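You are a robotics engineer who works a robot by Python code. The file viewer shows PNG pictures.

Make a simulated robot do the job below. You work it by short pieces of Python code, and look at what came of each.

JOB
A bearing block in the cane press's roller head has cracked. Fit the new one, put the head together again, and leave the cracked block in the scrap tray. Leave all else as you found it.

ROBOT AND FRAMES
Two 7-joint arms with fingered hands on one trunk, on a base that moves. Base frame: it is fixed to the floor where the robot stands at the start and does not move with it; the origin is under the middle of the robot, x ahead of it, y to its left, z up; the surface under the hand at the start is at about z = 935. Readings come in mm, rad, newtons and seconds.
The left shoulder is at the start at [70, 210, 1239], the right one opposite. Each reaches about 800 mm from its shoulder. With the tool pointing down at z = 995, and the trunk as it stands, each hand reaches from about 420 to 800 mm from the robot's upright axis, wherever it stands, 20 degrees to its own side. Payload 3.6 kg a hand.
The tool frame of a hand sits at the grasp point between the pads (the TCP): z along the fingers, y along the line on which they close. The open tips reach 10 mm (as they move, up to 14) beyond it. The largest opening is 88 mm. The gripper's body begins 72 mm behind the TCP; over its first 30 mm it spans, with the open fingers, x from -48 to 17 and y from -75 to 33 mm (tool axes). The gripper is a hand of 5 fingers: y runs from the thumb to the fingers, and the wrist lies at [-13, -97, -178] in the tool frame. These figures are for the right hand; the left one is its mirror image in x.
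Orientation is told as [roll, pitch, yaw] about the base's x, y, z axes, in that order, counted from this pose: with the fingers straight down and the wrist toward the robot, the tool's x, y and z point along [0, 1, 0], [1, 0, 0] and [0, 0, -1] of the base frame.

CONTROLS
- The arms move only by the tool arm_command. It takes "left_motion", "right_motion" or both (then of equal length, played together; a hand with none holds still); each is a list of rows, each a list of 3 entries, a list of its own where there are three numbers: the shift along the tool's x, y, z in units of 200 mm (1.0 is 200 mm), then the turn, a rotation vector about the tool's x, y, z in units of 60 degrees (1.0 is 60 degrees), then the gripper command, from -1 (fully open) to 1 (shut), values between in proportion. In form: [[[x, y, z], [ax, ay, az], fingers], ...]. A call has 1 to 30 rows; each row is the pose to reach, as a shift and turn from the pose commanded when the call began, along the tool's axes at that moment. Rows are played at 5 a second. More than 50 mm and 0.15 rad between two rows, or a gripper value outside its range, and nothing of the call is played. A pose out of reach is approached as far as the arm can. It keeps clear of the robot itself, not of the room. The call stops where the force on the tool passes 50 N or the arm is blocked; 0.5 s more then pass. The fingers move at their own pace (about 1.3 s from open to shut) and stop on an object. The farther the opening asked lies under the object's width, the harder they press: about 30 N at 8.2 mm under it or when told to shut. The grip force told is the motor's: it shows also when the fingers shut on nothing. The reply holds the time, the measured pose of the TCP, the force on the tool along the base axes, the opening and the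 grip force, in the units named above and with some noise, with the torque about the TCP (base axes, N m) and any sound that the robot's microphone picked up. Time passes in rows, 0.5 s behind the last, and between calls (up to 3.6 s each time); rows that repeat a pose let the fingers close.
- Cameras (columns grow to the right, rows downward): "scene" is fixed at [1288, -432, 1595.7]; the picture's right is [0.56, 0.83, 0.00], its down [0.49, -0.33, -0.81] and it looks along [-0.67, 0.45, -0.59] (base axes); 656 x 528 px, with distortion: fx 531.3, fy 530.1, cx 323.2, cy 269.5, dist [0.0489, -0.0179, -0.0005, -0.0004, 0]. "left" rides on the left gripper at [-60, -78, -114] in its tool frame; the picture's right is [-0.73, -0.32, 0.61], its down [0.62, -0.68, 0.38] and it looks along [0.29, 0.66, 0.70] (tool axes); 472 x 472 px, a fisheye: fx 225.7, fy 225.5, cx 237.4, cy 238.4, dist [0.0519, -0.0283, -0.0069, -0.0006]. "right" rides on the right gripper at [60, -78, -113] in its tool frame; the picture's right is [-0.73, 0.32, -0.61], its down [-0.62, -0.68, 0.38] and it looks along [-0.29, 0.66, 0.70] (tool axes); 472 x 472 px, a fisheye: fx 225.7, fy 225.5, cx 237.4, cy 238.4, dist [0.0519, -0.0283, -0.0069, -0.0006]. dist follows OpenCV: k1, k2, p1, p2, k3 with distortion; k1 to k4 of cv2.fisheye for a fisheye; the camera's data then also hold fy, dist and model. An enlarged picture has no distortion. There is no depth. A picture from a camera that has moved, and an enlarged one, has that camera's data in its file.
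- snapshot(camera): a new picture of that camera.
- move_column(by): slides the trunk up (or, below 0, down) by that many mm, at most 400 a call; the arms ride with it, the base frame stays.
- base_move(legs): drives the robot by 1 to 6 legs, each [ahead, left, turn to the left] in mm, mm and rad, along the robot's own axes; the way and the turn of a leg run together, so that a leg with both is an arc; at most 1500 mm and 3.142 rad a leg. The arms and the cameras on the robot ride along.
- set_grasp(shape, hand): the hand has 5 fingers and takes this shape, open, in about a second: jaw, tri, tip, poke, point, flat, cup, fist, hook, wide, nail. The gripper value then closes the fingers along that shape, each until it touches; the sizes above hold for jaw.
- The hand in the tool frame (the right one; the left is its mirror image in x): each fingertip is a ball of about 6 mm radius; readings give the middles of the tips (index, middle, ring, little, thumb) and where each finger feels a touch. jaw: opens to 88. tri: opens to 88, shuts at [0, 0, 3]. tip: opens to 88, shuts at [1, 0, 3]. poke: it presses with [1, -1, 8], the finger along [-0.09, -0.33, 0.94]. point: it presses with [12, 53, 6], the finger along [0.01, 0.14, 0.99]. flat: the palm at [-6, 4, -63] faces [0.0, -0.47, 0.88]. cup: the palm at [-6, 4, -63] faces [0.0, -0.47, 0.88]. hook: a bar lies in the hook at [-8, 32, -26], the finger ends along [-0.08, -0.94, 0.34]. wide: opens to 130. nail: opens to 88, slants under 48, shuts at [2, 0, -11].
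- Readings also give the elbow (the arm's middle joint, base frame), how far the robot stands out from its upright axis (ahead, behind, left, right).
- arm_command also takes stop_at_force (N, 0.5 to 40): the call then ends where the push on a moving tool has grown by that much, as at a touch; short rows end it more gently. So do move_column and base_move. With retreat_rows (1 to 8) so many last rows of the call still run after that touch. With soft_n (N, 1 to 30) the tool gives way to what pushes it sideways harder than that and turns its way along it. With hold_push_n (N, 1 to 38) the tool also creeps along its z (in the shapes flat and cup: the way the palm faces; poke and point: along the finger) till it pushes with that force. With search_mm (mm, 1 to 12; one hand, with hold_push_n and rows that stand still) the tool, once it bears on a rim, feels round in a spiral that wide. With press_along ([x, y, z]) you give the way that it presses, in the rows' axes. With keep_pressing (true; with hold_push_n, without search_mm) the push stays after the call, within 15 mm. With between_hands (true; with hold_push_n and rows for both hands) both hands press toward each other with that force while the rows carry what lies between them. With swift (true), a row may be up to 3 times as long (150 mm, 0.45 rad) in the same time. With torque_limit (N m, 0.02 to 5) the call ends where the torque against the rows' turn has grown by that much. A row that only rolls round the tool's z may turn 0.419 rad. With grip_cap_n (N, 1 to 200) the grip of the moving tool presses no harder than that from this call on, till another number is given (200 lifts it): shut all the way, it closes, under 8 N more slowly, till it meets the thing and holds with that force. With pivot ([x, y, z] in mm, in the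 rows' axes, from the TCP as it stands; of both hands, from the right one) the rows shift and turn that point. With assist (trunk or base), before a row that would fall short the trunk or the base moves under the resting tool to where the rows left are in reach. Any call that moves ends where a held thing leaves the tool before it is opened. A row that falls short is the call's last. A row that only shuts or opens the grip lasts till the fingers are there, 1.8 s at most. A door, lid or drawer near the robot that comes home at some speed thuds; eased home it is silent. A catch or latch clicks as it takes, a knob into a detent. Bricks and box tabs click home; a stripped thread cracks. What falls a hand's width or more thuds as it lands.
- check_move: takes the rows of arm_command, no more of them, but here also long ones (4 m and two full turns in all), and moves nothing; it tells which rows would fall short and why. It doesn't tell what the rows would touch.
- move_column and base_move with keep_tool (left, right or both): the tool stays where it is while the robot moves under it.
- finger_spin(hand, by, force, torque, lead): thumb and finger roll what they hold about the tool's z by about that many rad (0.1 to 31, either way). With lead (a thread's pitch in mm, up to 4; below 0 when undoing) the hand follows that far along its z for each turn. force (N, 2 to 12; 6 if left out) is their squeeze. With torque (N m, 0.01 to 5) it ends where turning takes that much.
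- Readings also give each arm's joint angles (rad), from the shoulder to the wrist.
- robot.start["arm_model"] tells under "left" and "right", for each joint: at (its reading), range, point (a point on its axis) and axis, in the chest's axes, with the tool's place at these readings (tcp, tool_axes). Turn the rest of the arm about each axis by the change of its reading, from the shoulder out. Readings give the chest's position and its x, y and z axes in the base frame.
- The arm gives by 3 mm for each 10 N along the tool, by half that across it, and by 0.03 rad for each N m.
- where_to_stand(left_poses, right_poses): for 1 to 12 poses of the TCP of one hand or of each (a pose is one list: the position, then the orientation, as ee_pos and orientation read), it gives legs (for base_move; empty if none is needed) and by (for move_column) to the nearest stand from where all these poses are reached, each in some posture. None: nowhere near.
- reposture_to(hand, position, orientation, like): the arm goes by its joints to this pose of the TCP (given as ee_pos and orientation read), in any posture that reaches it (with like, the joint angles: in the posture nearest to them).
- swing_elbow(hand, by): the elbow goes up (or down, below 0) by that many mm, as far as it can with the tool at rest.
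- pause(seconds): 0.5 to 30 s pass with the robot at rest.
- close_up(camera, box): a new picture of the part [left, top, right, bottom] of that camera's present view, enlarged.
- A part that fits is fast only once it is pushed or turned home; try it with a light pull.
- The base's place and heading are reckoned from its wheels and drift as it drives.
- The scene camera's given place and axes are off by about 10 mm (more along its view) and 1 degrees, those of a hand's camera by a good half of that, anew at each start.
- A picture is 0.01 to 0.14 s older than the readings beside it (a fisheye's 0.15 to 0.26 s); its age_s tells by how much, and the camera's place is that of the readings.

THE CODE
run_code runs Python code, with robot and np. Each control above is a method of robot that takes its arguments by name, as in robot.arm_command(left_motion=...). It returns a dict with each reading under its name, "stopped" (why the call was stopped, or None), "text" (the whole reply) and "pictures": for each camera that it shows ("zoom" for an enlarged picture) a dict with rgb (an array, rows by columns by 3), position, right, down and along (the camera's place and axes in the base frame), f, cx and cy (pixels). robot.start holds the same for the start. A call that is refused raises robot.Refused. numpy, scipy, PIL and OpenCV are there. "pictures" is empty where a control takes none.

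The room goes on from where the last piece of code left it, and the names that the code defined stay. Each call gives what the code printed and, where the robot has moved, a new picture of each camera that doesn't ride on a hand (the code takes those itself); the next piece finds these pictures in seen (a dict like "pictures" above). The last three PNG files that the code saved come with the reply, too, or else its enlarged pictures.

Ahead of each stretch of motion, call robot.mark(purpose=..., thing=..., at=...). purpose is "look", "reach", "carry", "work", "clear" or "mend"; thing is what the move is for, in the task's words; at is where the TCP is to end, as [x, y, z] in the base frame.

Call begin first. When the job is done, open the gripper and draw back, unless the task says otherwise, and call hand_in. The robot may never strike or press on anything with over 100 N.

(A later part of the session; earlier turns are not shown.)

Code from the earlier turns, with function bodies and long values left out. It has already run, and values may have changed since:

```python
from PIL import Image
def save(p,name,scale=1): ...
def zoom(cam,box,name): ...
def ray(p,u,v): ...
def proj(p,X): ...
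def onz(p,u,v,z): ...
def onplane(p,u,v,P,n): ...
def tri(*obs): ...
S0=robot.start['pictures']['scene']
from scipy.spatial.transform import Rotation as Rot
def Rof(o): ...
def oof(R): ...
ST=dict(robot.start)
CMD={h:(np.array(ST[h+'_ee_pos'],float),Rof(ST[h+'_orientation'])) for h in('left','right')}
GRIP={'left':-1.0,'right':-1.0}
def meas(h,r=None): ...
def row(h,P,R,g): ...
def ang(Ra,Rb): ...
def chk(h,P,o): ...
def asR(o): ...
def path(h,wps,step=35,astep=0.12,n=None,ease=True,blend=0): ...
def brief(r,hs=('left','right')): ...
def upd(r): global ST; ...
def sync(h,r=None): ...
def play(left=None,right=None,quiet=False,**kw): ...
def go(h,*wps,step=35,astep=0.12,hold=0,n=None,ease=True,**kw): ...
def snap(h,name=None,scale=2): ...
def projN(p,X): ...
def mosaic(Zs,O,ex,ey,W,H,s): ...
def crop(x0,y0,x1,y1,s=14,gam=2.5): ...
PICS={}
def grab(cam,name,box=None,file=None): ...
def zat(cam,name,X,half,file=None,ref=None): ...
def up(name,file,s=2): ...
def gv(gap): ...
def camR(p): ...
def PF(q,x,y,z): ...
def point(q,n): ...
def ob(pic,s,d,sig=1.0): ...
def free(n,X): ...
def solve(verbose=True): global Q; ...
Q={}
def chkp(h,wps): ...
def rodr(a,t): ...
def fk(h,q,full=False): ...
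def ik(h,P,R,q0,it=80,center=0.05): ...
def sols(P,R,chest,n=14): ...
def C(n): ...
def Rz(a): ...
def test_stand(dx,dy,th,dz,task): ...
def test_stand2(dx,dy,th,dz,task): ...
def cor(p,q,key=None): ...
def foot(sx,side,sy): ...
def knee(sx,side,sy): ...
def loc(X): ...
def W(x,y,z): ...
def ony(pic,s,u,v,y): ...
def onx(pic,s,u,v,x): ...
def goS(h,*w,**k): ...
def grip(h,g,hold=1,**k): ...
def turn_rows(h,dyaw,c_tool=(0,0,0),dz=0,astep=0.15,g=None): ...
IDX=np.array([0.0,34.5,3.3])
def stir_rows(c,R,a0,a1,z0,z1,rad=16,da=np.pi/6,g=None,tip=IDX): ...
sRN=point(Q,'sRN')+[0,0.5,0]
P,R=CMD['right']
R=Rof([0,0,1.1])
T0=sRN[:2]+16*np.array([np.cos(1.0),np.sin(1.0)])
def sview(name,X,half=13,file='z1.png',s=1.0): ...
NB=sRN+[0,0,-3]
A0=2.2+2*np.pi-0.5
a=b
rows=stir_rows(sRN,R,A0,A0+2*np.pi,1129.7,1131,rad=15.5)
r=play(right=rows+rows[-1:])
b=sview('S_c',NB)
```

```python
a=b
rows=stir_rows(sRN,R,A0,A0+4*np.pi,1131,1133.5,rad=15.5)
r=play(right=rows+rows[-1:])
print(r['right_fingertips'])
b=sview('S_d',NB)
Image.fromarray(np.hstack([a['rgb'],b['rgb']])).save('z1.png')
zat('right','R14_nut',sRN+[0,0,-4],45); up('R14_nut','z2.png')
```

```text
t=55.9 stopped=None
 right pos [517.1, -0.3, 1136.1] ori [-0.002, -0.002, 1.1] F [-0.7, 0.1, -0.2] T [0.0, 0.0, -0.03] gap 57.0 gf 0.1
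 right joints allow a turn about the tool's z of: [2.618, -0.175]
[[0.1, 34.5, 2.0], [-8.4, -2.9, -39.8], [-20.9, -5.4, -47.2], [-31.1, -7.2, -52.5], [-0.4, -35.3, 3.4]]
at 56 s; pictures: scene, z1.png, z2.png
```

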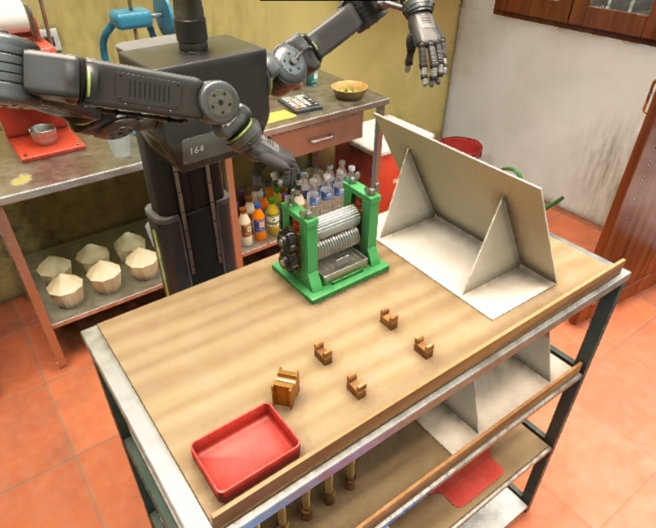

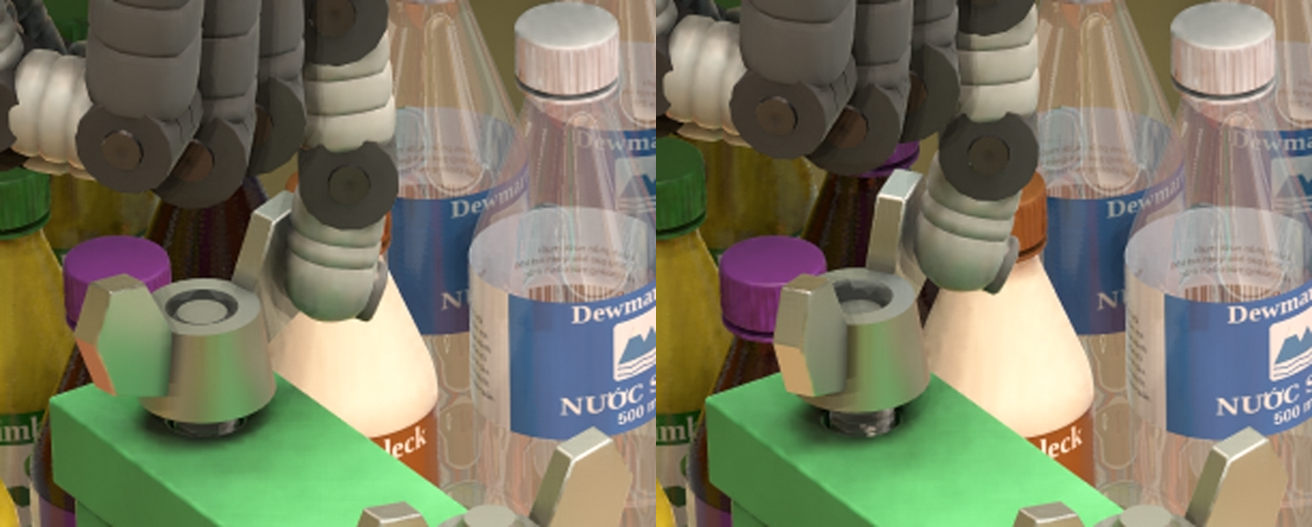

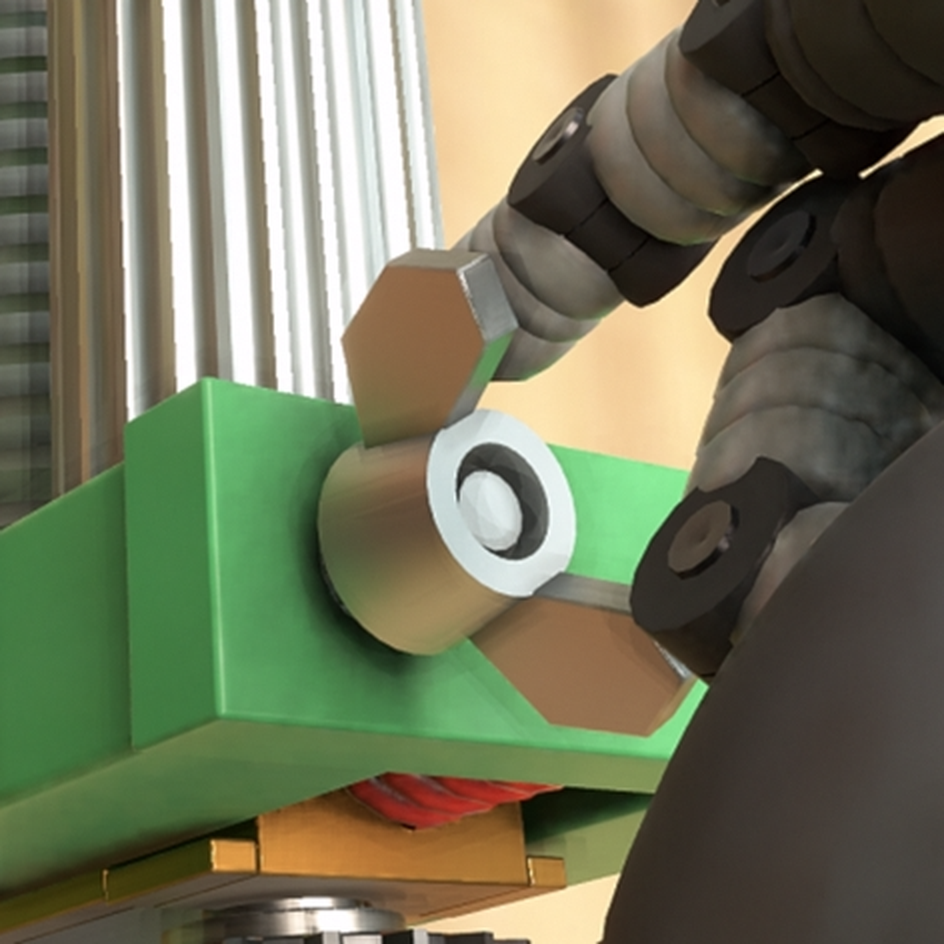

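```python
def u2(a): return np.array([np.cos(a),np.sin(a),0])
p=C('R14_nut')
w1=onz(p,432/2,258/2,Q['zc']+5+20); w2=onz(p,690/2,680/2,Q['zc']+5+20); print(w1,w2,np.arctan2(*(w1-w2)[[1,0]]))
th=2.4; Rg=Rof([0,0,th-np.pi/2]); T=np.r_[(sRN+14.5*u2(th))[:2],1136]-Rg@np.array([0.7,0,0])
robot.mark(purpose='reach',thing='wing nut, right near',at=T.tolist())
r=go('right',(T,Rg,gv(30)),n=5,hold=1)
r=grip('right',1,hold=1); print(r['right_fingertips'])
robot.mark(purpose='carry',thing='wing nut, right near',at=[660,-110,966])
P,R=CMD['right']
r=go('right',(P+[0,0,22],),step=4,ease=False,stop_at_force=6)
b=sview('S_e',NB+[0,0,10],16)
zat('right','R15_nut',meas('right')[0],45); up('R15_nut','z2.png')
```

```text
[ 521.75   27.73 1140.02] [ 542.43    0.86 1140.02] 2.2268077548675684
t=57.6 stopped=None
 right pos [525.5, 24.9, 1136.7] ori [0.0, -0.003, 0.827] F [0.2, 0.3, 0.6] T [-0.01, 0.01, 0.01] gap 32.3 gf 0.1
 right joints allow a turn about the tool's z of: [2.269, -0.349]
t=60.2 stopped=None
 right pos [525.5, 24.4, 1136.3] ori [0.001, -0.005, 0.83] F [-1.4, -0.1, -0.1] T [0.02, -0.03, -0.01] gap 0.9 gf 30.1
 left_mean force: [0.15, -0.04, 0.04]
 right_mean force: [-0.19, -0.16, 0.21]
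 right_touch: [[1.6, 1.9, 3.3], None, None, None, [1.0, -2.0, 2.5]]
 right joints allow a turn about the tool's z of: [2.269, -0.349]
[[0.6, 3.3, 4.0], [-6.9, -3.1, -47.1], [-21.3, -6.0, -52.2], [-30.8, -6.2, -57.1], [1.6, -4.9, 1.8]]
t=61.3 stopped=stopped in row 3 (right hand): the force on the tool changed by as much as was asked; the commanded pose now lies on the row's line, as far along as the tool got
 right pos [525.8, 24.8, 1136.9] ori [0.001, -0.004, 0.83] F [0.4, -0.2, -1.0] T [-0.02, 0.0, -0.01] gap 2.5 gf 29.7
 right joints allow a turn about the tool's z of: [2.269, -0.349]
 stopped in row 3 (right hand): the force on the tool changed by as much as was asked; the commanded pose now lies on the row's line, as far along as the tool got
at 62 s; pictures: scene, z1.png, z2.png
```

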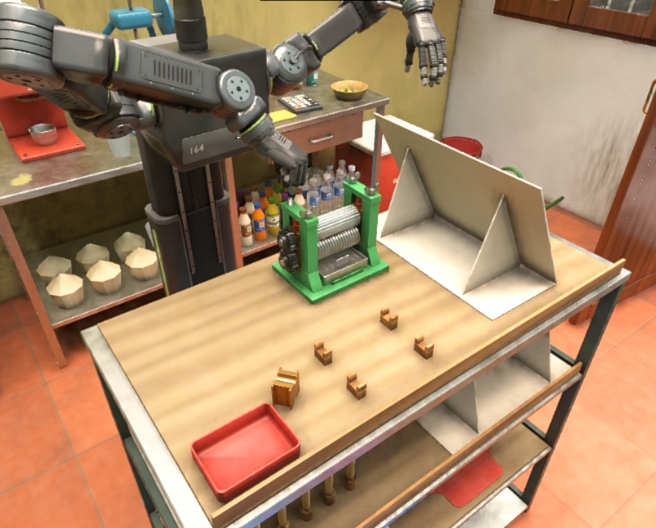

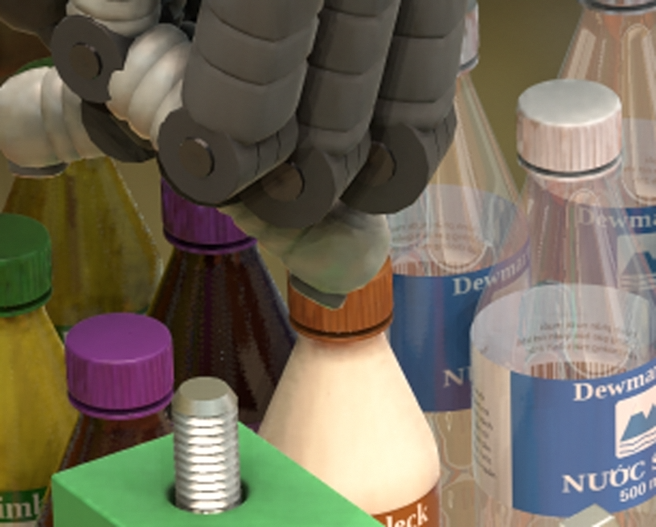

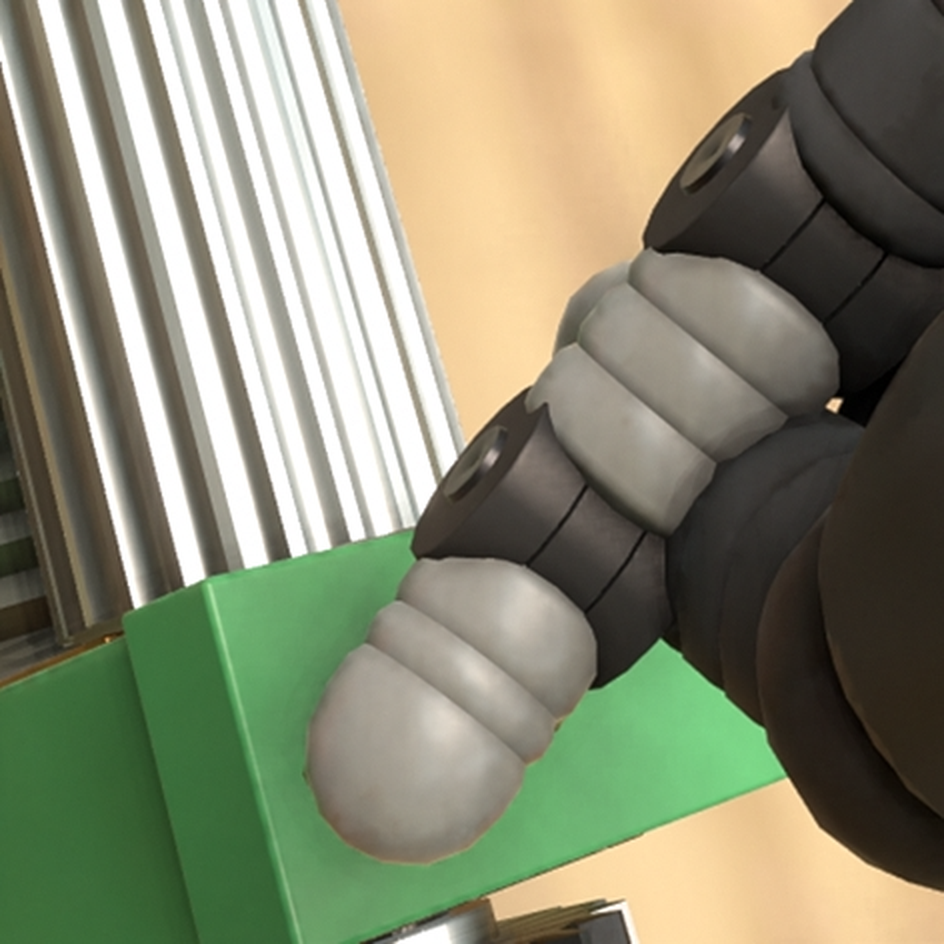

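```python
print(ST['text'])
p=grab('scene','S_x'); d=np.abs(p['rgb'].astype(int)-S0['rgb'].astype(int)).sum(2)
Image.fromarray(np.hstack([p['rgb'],np.dstack([np.clip(d*2,0,255).astype(np.uint8)]*3)])).save('z1.png')
grab('right','R16',file='z2.png'); grab('scene','S_y',[250,160,420,320],'z3.png');
```

```text
t: 61.3
left_ee_pos: [451.3, 391.2, 1270.5]
left_orientation: [0.004, 0.002, -0.303]
left_force: [0.0, 0.2, 0.0]
left_ft_torque: [-0.01, 0.05, -0.02]
left_finger_gap: 87.7
left_gripper_force: 0.1
left_shape: jaw
left_fingertips: [[-5.3, 49.4, 2.1], [9.3, 49.3, 3.5], [23.3, 50.6, -0.1], [35.7, 48.1, -16.0], [-0.3, -50.2, 0.1]]
left_joint angles: [0.597, 1.894, -0.04, 2.072, 2.053, -1.274, 0.087]
left_elbow: [104.0, 510.4, 1335.1]
right_ee_pos: [525.8, 24.8, 1136.9]
right_orientation: [0.001, -0.004, 0.83]
right_force: [0.4, -0.2, -1.0]
right_ft_torque: [-0.02, 0.0, -0.01]
right_finger_gap: 2.5
right_gripper_force: 29.7
right_shape: tip
right_fingertips: [[8.8, -24.7, -17.2], [-7.0, -0.6, -49.3], [-21.0, -4.5, -55.5], [-31.1, -4.8, -59.4], [-3.3, 13.4, -8.7]]
right_joint angles: [2.335, 0.597, -2.1, 2.253, -1.682, 0.728, -2.126]
right_elbow: [418.0, -328.7, 1413.9]
right joints allow a turn about the tool's z of: [2.269, -0.349]
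trunk travel left (down, up): [-775.0, 165.0]
robot x, y, heading: [109.1, 7.0, 0.097]
stands out: [464.0, 267.0, 576.0, 433.0]
chest position: [113.8, 7.4, 1239.5]
chest axes: [[0.9953, 0.0964, -0.0016], [-0.0964, 0.9953, -0.001], [0.0015, 0.0012, 1.0]]
stopped in row 3 (right hand): the force on the tool changed by as much as was asked; the commanded pose now lies on the row's line, as far along as the tool got
at 65 s; pictures: z1.png, z2.png, z3.png
```

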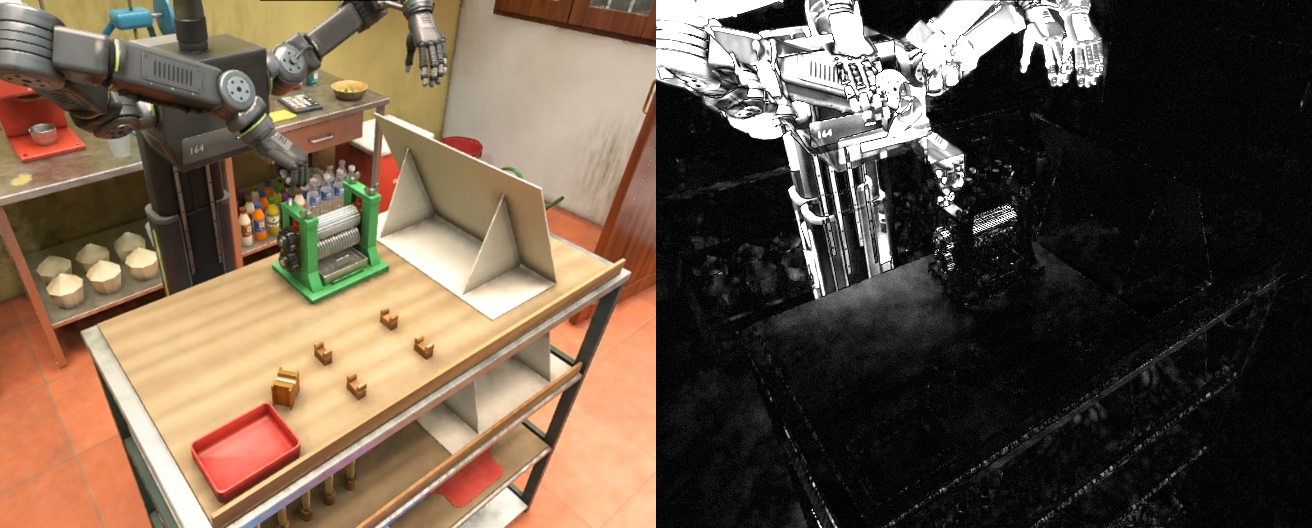

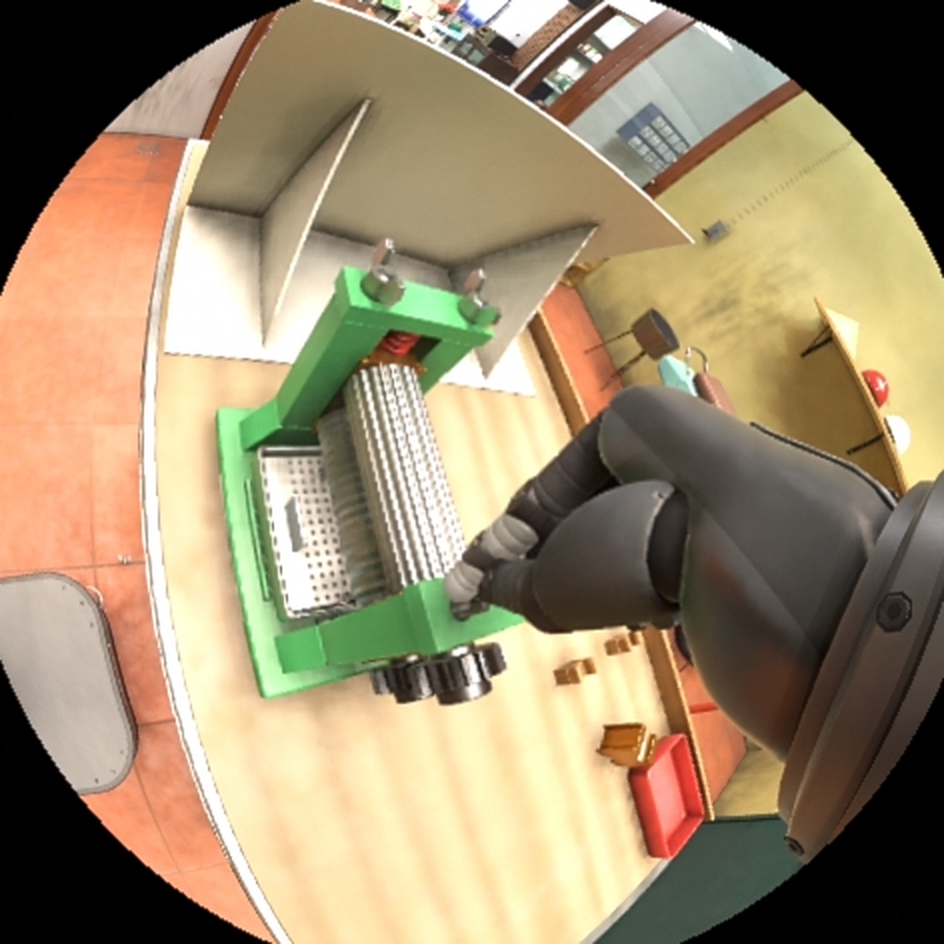

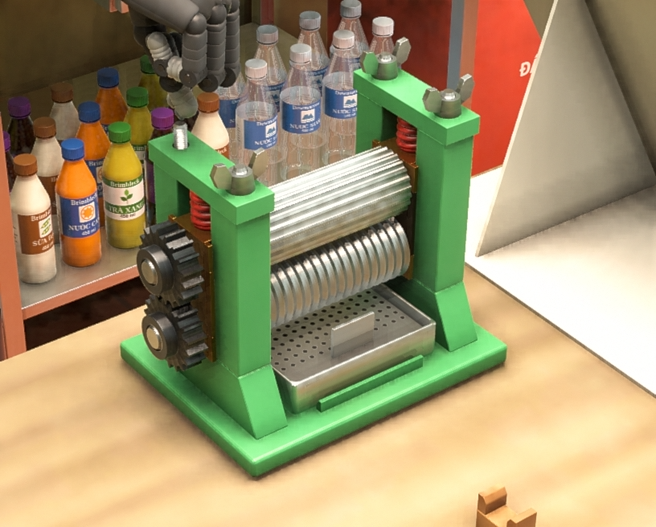

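```python
a=grab('right','R16_floor',[42,260,82,300]); up('R16_floor','z1.png')
X=onz(C('R16'),62,279.5,5); print(X)
zat('left','L3_floor',X,30); up('L3_floor','z2.png')
grab('left','L3',file='z3.png');
```

```text
[372.2  317.91   5.  ]
at 68 s; pictures: z1.png, z2.png, z3.png
```

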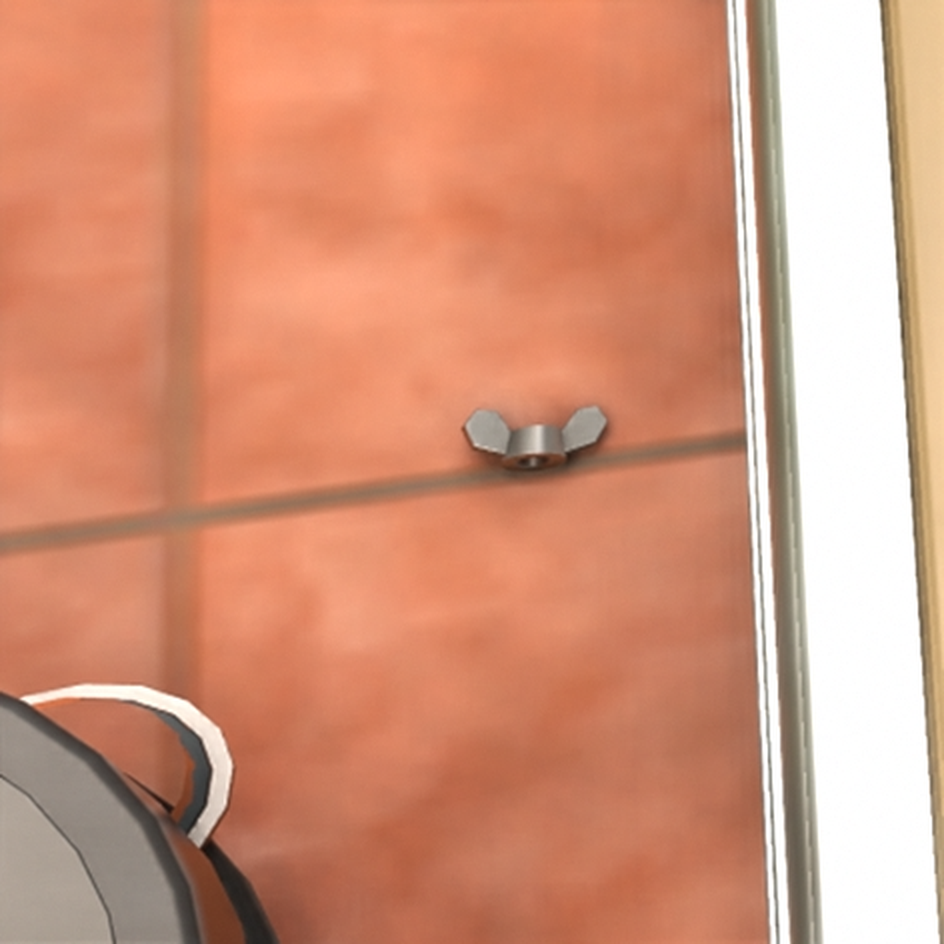

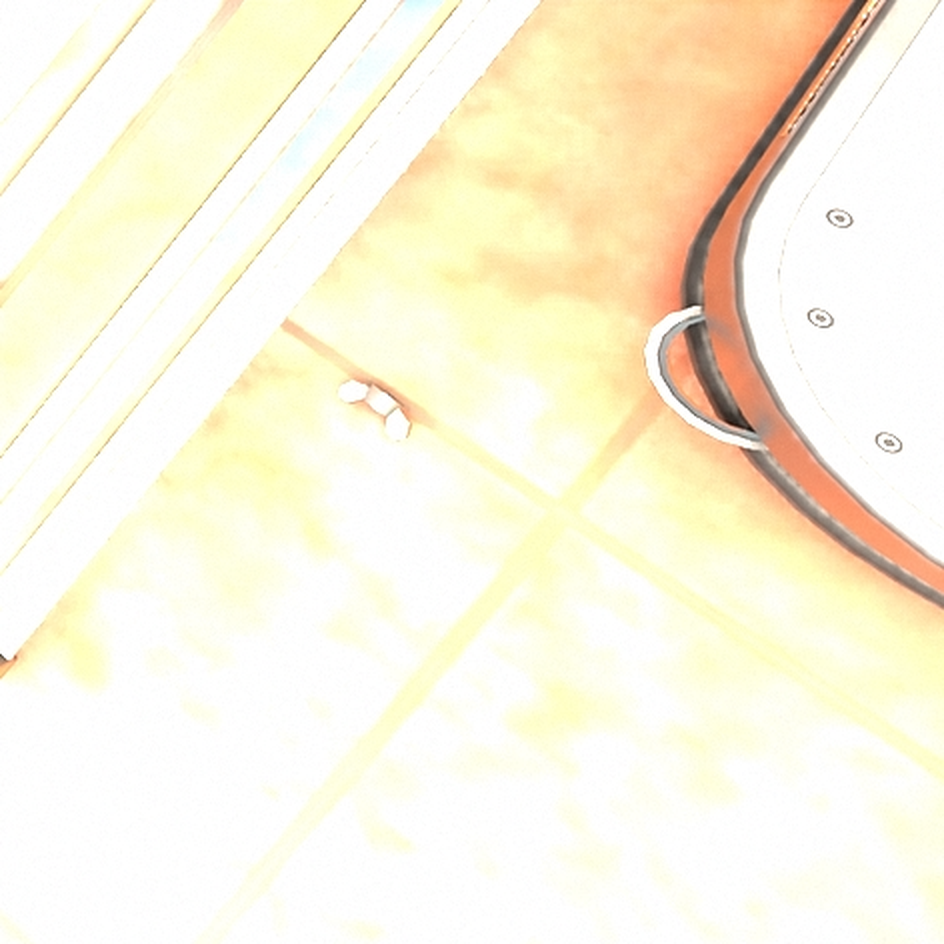

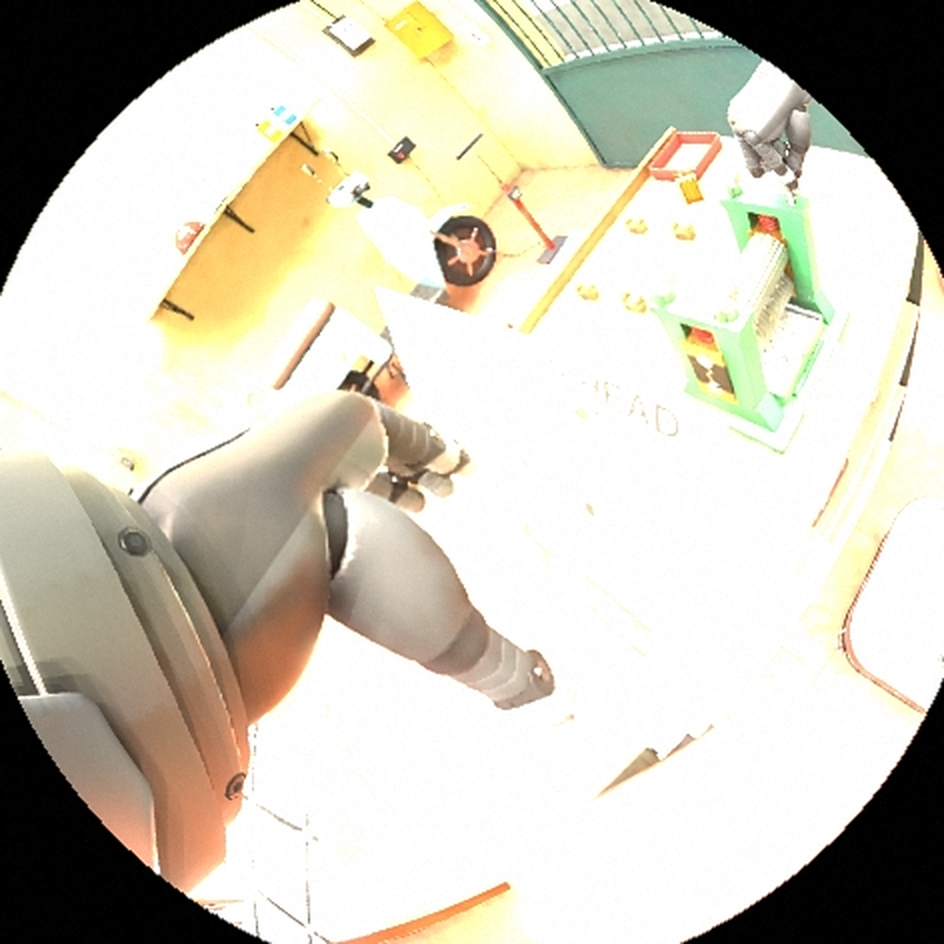

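```python
print(tri((C('R16_floor'),535/2,442/2),(C('L3_floor'),381/2,402/2)))
robot.mark(purpose='mend',thing='wing nut, right near',at=[540,20,1175])
sync('right'); P,R=CMD['right']
r=go('right',(P+[0,0,18],None,gv(10)),([540,20,1178],None,gv(40)),step=14,hold=3,grip_cap_n=25)
print(r['right_fingertips'])
grab('right','R17',file='z2.png');
```

```text
(array([370.1, 311.7,  14.7]), [3.8, 3.8])
t=69.3 stopped=None
 right pos [541.2, 21.1, 1178.5] ori [-0.001, -0.004, 0.83] F [0.0, -0.1, 0.9] T [-0.04, 0.02, 0.01] gap 38.4 gf 0.0
 left_mean force: [-0.23, 0.04, -0.11]
 right_mean force: [-0.17, -0.5, 0.04]
 right joints allow a turn about the tool's z of: [2.094, -0.349]
[[-0.3, 25.8, 2.8], [-7.9, -2.7, -40.3], [-20.5, -5.7, -46.4], [-31.1, -6.4, -51.7], [0.2, -27.6, 3.5]]
at 69 s; pictures: scene, z2.png
```

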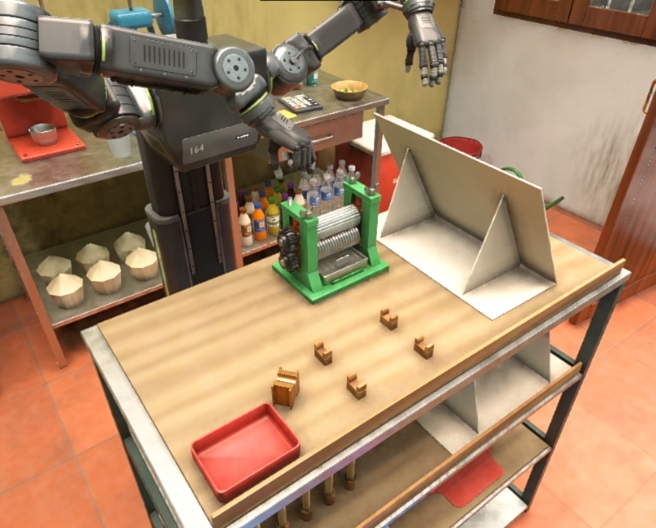

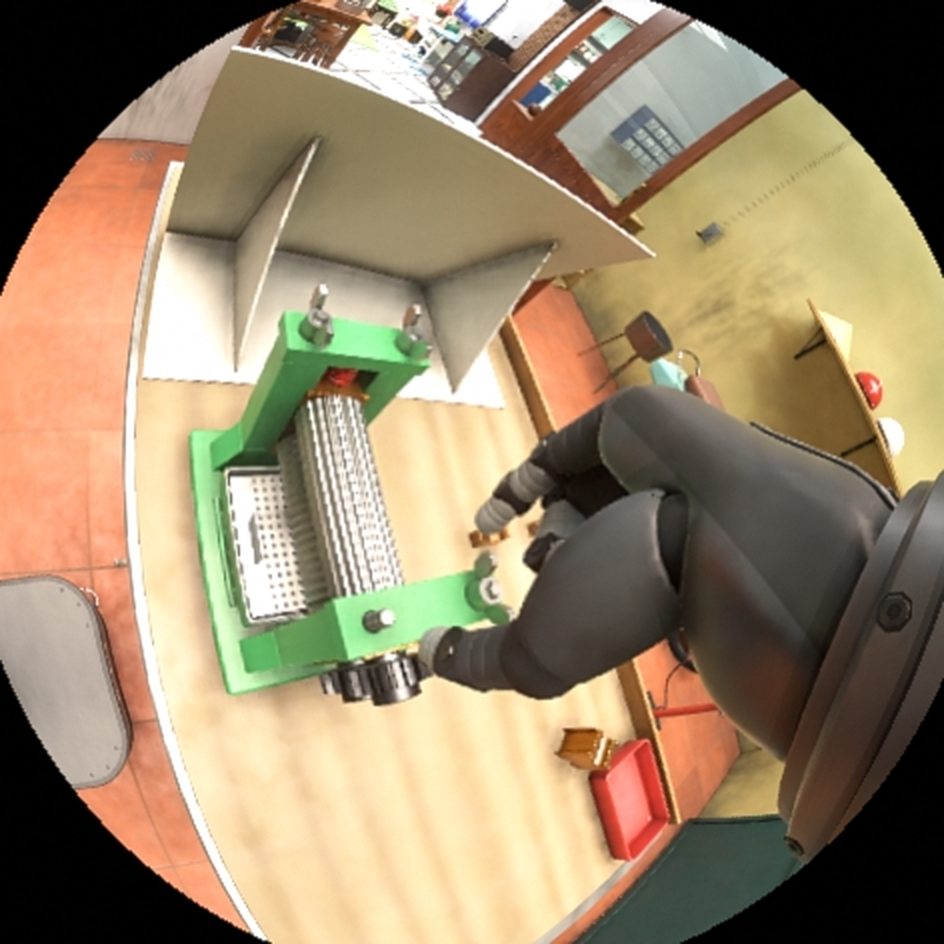

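```python
YAW=Q['yaw']; ZC=Q['zc']
STUD={n:point(Q,'s'+n)+[0,0.5,0] for n in('RN','RF','LN','LF')}
NAME=dict(RN='wing nut, right near',RF='wing nut, right far',LN='wing nut, left near',LF='wing nut, left far')
def first(r,rows): return robot.check_move(right_motion=[row('right',*w) for w in rows[:30]])['text'].split('\n')[0]
def loosen(n,via=(),turn=1.066):
    s=STUD[n]; R=Rof([0,0,YAW]); T=np.r_[s[:2],ZC+16.3]-R@np.array([14.7,0,0])
    robot.mark(purpose='reach',thing=NAME[n],at=T.tolist())
    sync('right'); rows=path('right',list(via)+[(T+[0,0,22],R,gv(22))],step=30,astep=0.14)
    t=first(None,rows); assert 'every row' in t,t
    play(right=rows,grip_cap_n=25)
    r=goS('right',(T,R),step=8,stop_at_force=4); assert not r['stopped']
    robot.mark(purpose='work',thing=NAME[n],at=T.tolist())
    r=grip('right',1,hold=1)
    rows=turn_rows('right',turn,(14.5,0,0),dz=0.2,astep=0.12)
    t=first(None,rows); assert 'every row' in t,t
    r=play(right=rows,stop_at_force=22); print(r['right_fingertips'])
    return r
r=loosen('RF')
sview('S_f',STUD['RF'],14); zat('right','R18_nut',STUD['RF'],45); up('R18_nut','z2.png')
```

```text
t=71.2 stopped=None
 right pos [594.6, 2.7, 1151.4] ori [-0.004, 0.001, 0.034] F [-0.9, 0.1, -0.1] T [0.01, 0.02, -0.01] gap 22.3 gf 0.0
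 right joints allow a turn about the tool's z of: [1.396, -1.047]
t=72.5 stopped=None
 right pos [594.7, 3.8, 1133.4] ori [0.006, -0.004, 0.033] F [0.6, -0.4, -0.1] T [-0.03, 0.01, 0.0] gap 22.3 gf 0.1
 right joints allow a turn about the tool's z of: [1.396, -1.047]
t=74.7 stopped=None
 right pos [595.0, 3.7, 1133.0] ori [0.006, -0.006, 0.033] F [-0.4, 0.8, 0.7] T [0.03, -0.04, -0.02] gap 0.0 gf 24.6
 left_mean force: [-0.07, -0.03, 0.0]
 right_mean force: [0.25, -0.02, 0.32]
 right_touch: [[0.5, 1.7, 4.3], None, None, None, [-0.8, -2.2, 1.7]]
 right joints allow a turn about the tool's z of: [1.396, -1.047]
t=77.1 stopped=None
 right pos [607.7, 11.7, 1132.9] ori [-0.004, -0.009, 1.099] F [-0.7, -0.5, -0.1] T [0.04, -0.02, -0.03] gap 0.0 gf 25.0
 right_touch: [[1.4, 1.9, 2.5], None, None, None, [0.4, -1.8, 2.1]]
 right joints allow a turn about the tool's z of: [2.443, 0.0]
[[1.0, 3.8, 3.4], [-7.5, -1.8, -49.6], [-20.8, -4.0, -55.4], [-32.0, -4.1, -59.0], [1.6, -5.2, 1.9]]
at 77 s; pictures: scene, z1.png, z2.png
```

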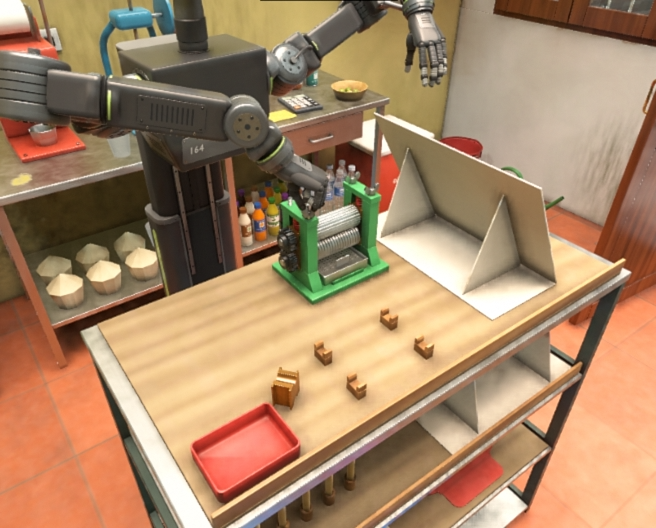

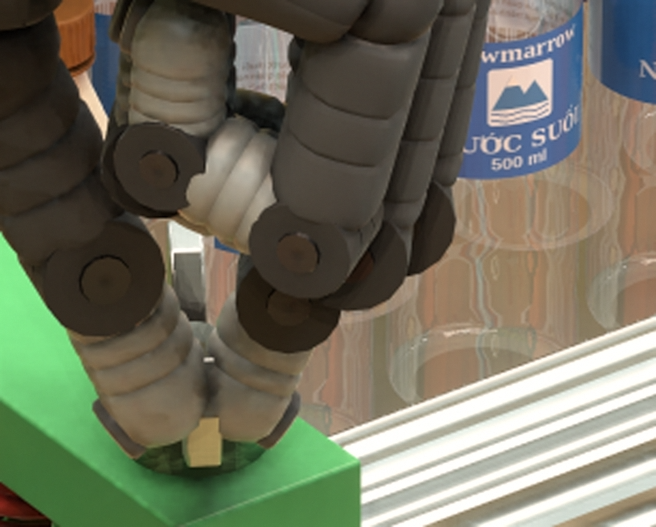

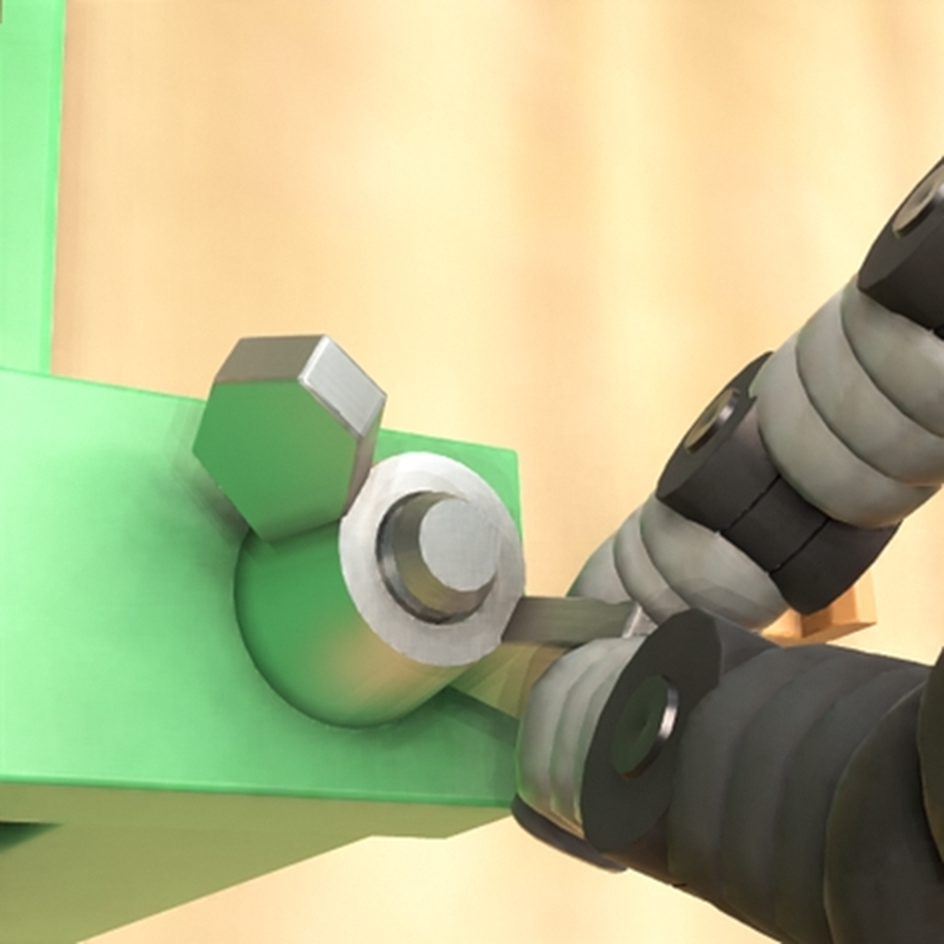

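```python
def blend(h,k=0.4):
    P,R=meas(h); P0,R0_=CMD[h]
    CMD[h]=(P0+k*(P-P0),R0_@Rot.from_rotvec(k*Rot.from_matrix(R0_.T@R).as_rotvec()).as_matrix())
def sync(h,r=None):
    P,R=meas(h,r); F=np.array((r or ST)[h+'_force'],float)
    if np.linalg.norm(F)>2:
        f=R.T@F; P=P-R@(f*[0.15,0.15,0.3])
    CMD[h]=(P,R)
def unstir(n,yaw=1.1,turns=4):
    s=STUD[n]; blend('right'); P,R=CMD['right']; R=Rof([0,0,yaw]); z0=ZC+12.7
    robot.mark(purpose='work',thing=NAME[n],at=(np.r_[(s+15.5*u2(yaw+0.97))[:2],z0+5]-R@IDX).tolist())
    go('right',(P,R,gv(56)),n=2,hold=2,quiet=True)
    T0=(s+16*u2(yaw-0.1))[:2]
    rows=path('right',[(np.r_[T0,z0]-R@IDX,R)],step=10,ease=False)+stir_rows(s,R,yaw-0.1,yaw+0.97+turns*2*np.pi,z0,z0+5,rad=15.5,da=np.pi/6)
    t=first(None,rows); assert 'every row' in t,t
    r=play(right=rows+rows[-1:]); print(r['right_fingertips']); return r
r=unstir('RF')
sview('S_f',STUD['RF'],14); zat('right','R19_nut',STUD['RF'],45); up('R19_nut','z2.png')
```

```text
t=90.9 stopped=None
 right pos [575.5, 0.5, 1137.3] ori [-0.002, 0.001, 1.1] F [2.4, 2.8, 0.7] T [0.01, 0.0, -0.02] gap 59.9 gf 0.0
 right_touch: [[2.4, 37.3, 1.6], None, None, None, None]
 right joints allow a turn about the tool's z of: [2.443, 0.0]
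[[1.6, 37.1, 3.1], [-7.0, -3.5, -40.5], [-19.7, -5.9, -47.0], [-30.6, -6.8, -52.2], [0.2, -34.1, 1.9]]
at 91 s; pictures: scene, z1.png, z2.png
```

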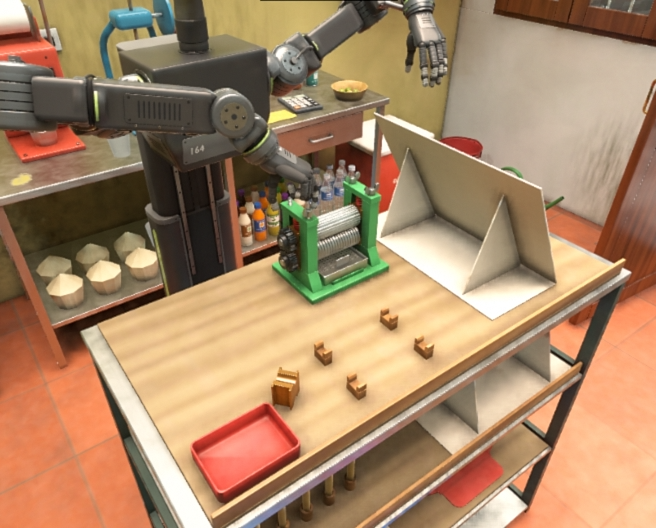

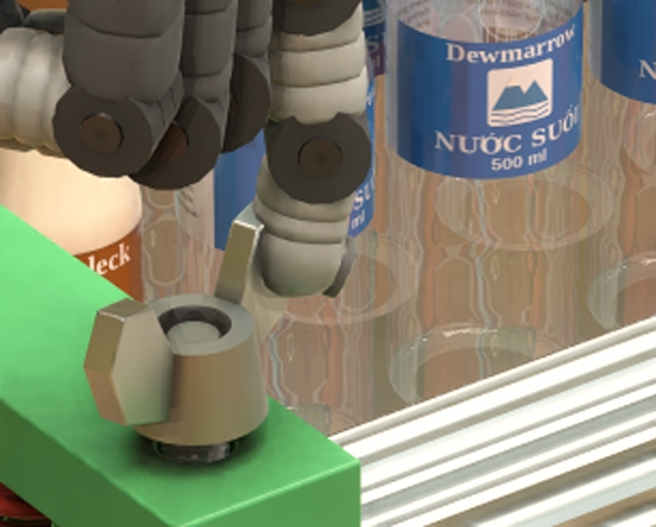

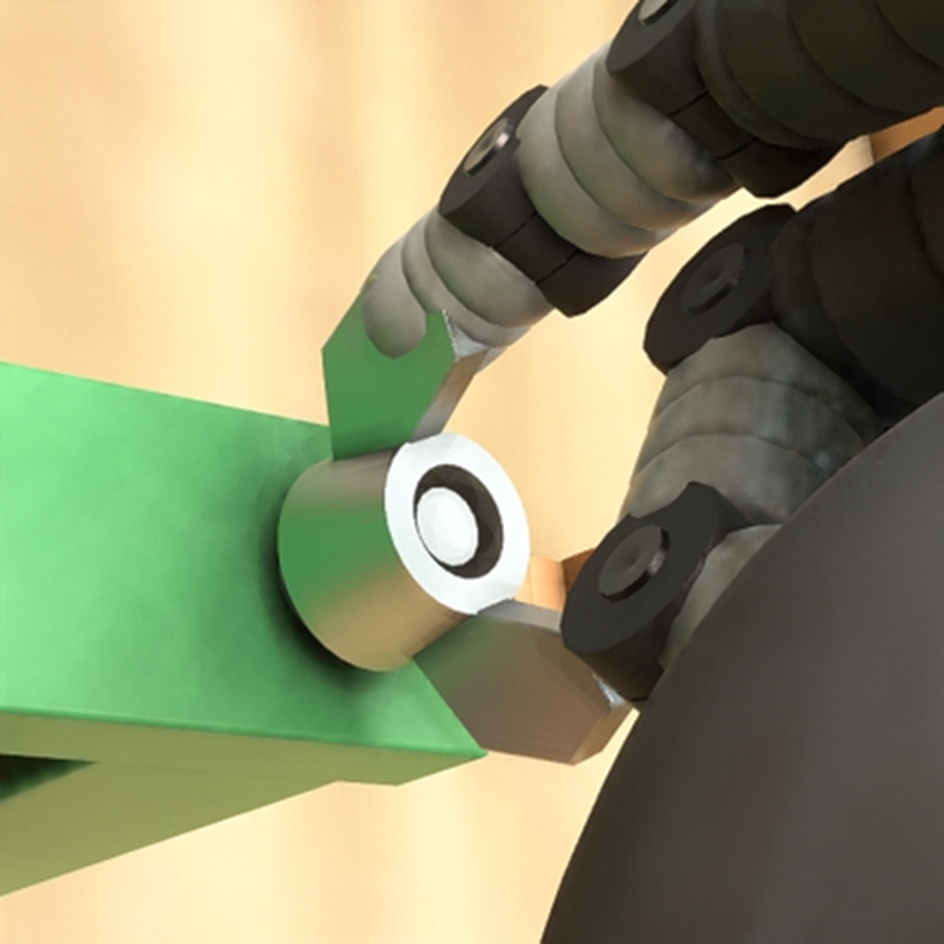

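```python
s=STUD['RF']; R=Rof([0,0,1.1]); a=PICS['S_f']
rows=stir_rows(s,R,2.07,2.07+2*np.pi,ZC+15.5,ZC+15.5,rad=15.0)
r=play(right=rows+rows[-1:]); print(r['right_fingertips'])
b=sview('S_g',STUD['RF'],14); Image.fromarray(np.hstack([a['rgb'],b['rgb']])).save('z1.png'); zat('right','R20_nut',STUD['RF'],45); up('R20_nut','z2.png')
```

```text
t=94.6 stopped=None
 right pos [572.7, -0.0, 1134.4] ori [-0.001, -0.001, 1.101] F [0.7, -0.2, 0.8] T [0.0, -0.01, 0.01] gap 56.1 gf 0.0
 right joints allow a turn about the tool's z of: [2.618, 0.0]
[[0.4, 34.5, 3.5], [-7.0, -3.5, -40.5], [-19.7, -5.9, -47.0], [-30.6, -6.8, -52.2], [0.2, -34.1, 1.9]]
at 95 s; pictures: scene, z1.png, z2.png
```

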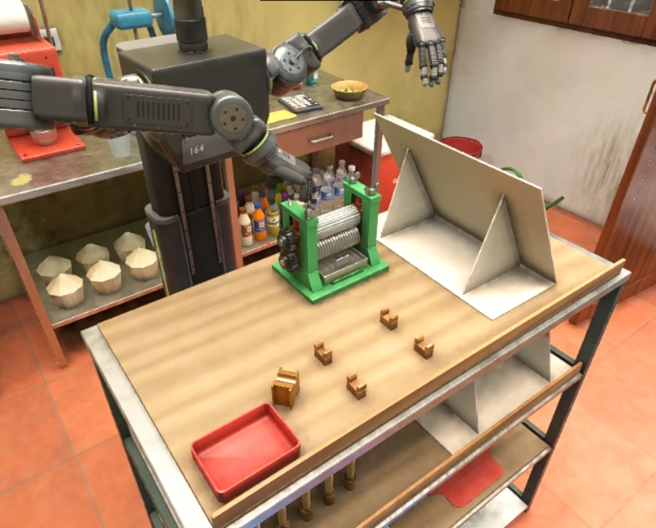

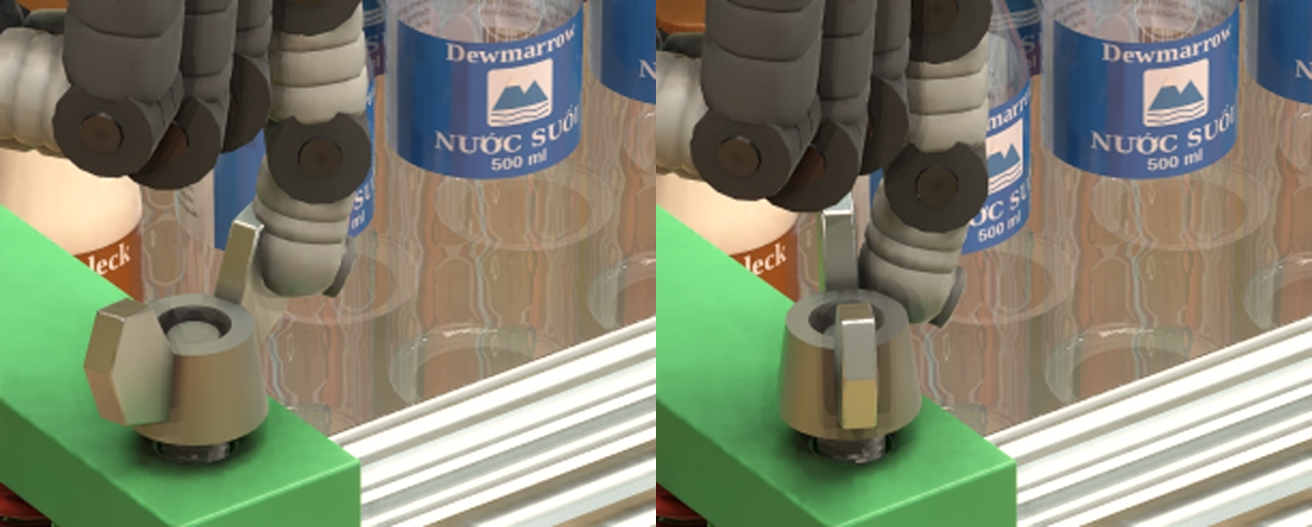

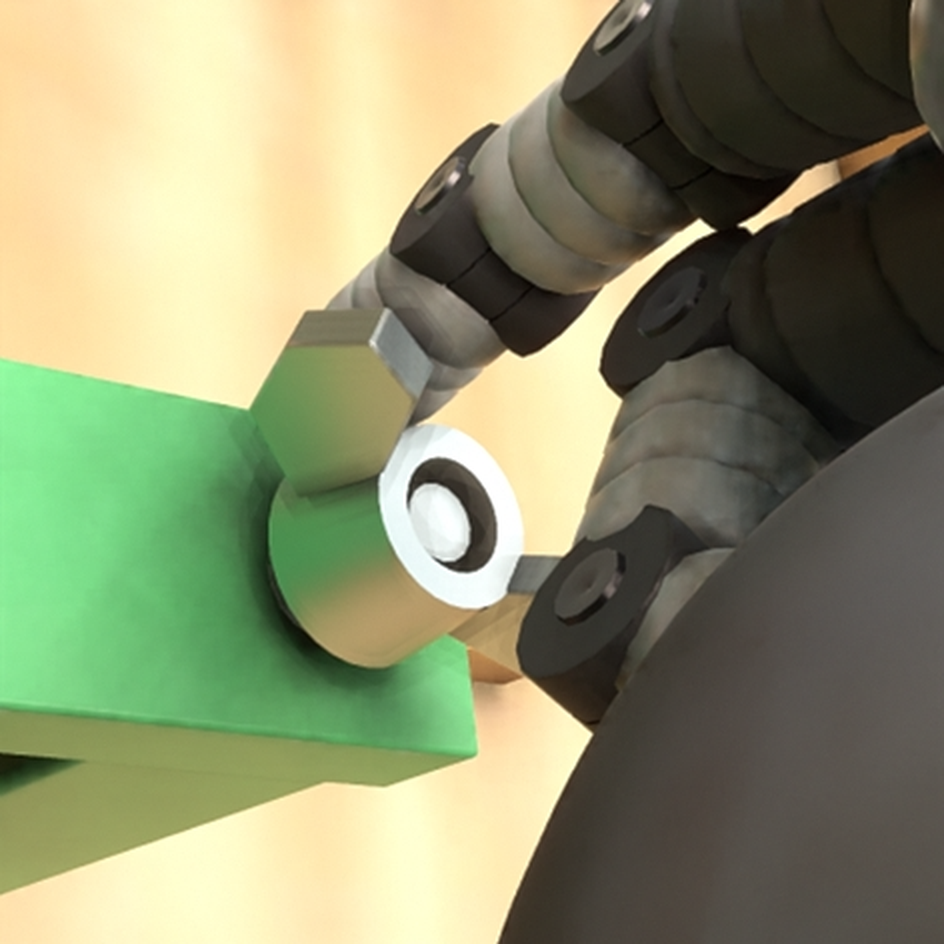

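```python
def take_hub(n,yaw=1.1):
    s=STUD[n]; R=Rof([0,0,yaw]); T=np.r_[s[:2],ZC+13.5]-R@np.array([0.6,0,0])
    robot.mark(purpose='reach',thing=NAME[n],at=T.tolist())
    blend('right'); P,_=CMD['right']
    go('right',(P+R@np.array([-3,9,0]),R),(T,R,gv(30)),step=9,hold=2,grip_cap_n=5)
    r=grip('right',1,hold=2,grip_cap_n=5); print(r['right_fingertips']); return r
r=take_hub('RF')
sview('S_g',STUD['RF'],14); zat('right','R21_nut',STUD['RF'],45); up('R21_nut','z2.png')
```

```text
t=96.4 stopped=None
 right pos [595.7, 16.6, 1128.3] ori [-0.001, 0.001, 1.101] F [-0.6, 0.4, 0.3] T [0.02, 0.0, -0.02] gap 29.9 gf 0.1
 left_mean force: [0.01, -0.02, -0.17]
 right_mean force: [0.25, -0.06, 0.29]
 right joints allow a turn about the tool's z of: [2.443, 0.0]
t=98.1 stopped=None
 right pos [596.1, 16.8, 1128.3] ori [-0.001, -0.001, 1.101] F [2.1, 0.9, -0.6] T [0.0, 0.0, 0.04] gap 12.6 gf 5.1
 left_mean force: [0.09, 0.03, 0.08]
 right_mean force: [0.84, 0.16, 0.03]
 right_touch: [[2.0, 8.1, 3.7], None, None, None, [1.1, -7.5, 3.1]]
 right joints allow a turn about the tool's z of: [2.443, 0.0]
[[0.6, 12.4, 2.9], [-6.8, -3.2, -44.9], [-20.4, -5.9, -50.0], [-31.0, -7.2, -56.3], [0.1, -11.2, 2.0]]
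at 98 s; pictures: scene, z1.png, z2.png
```

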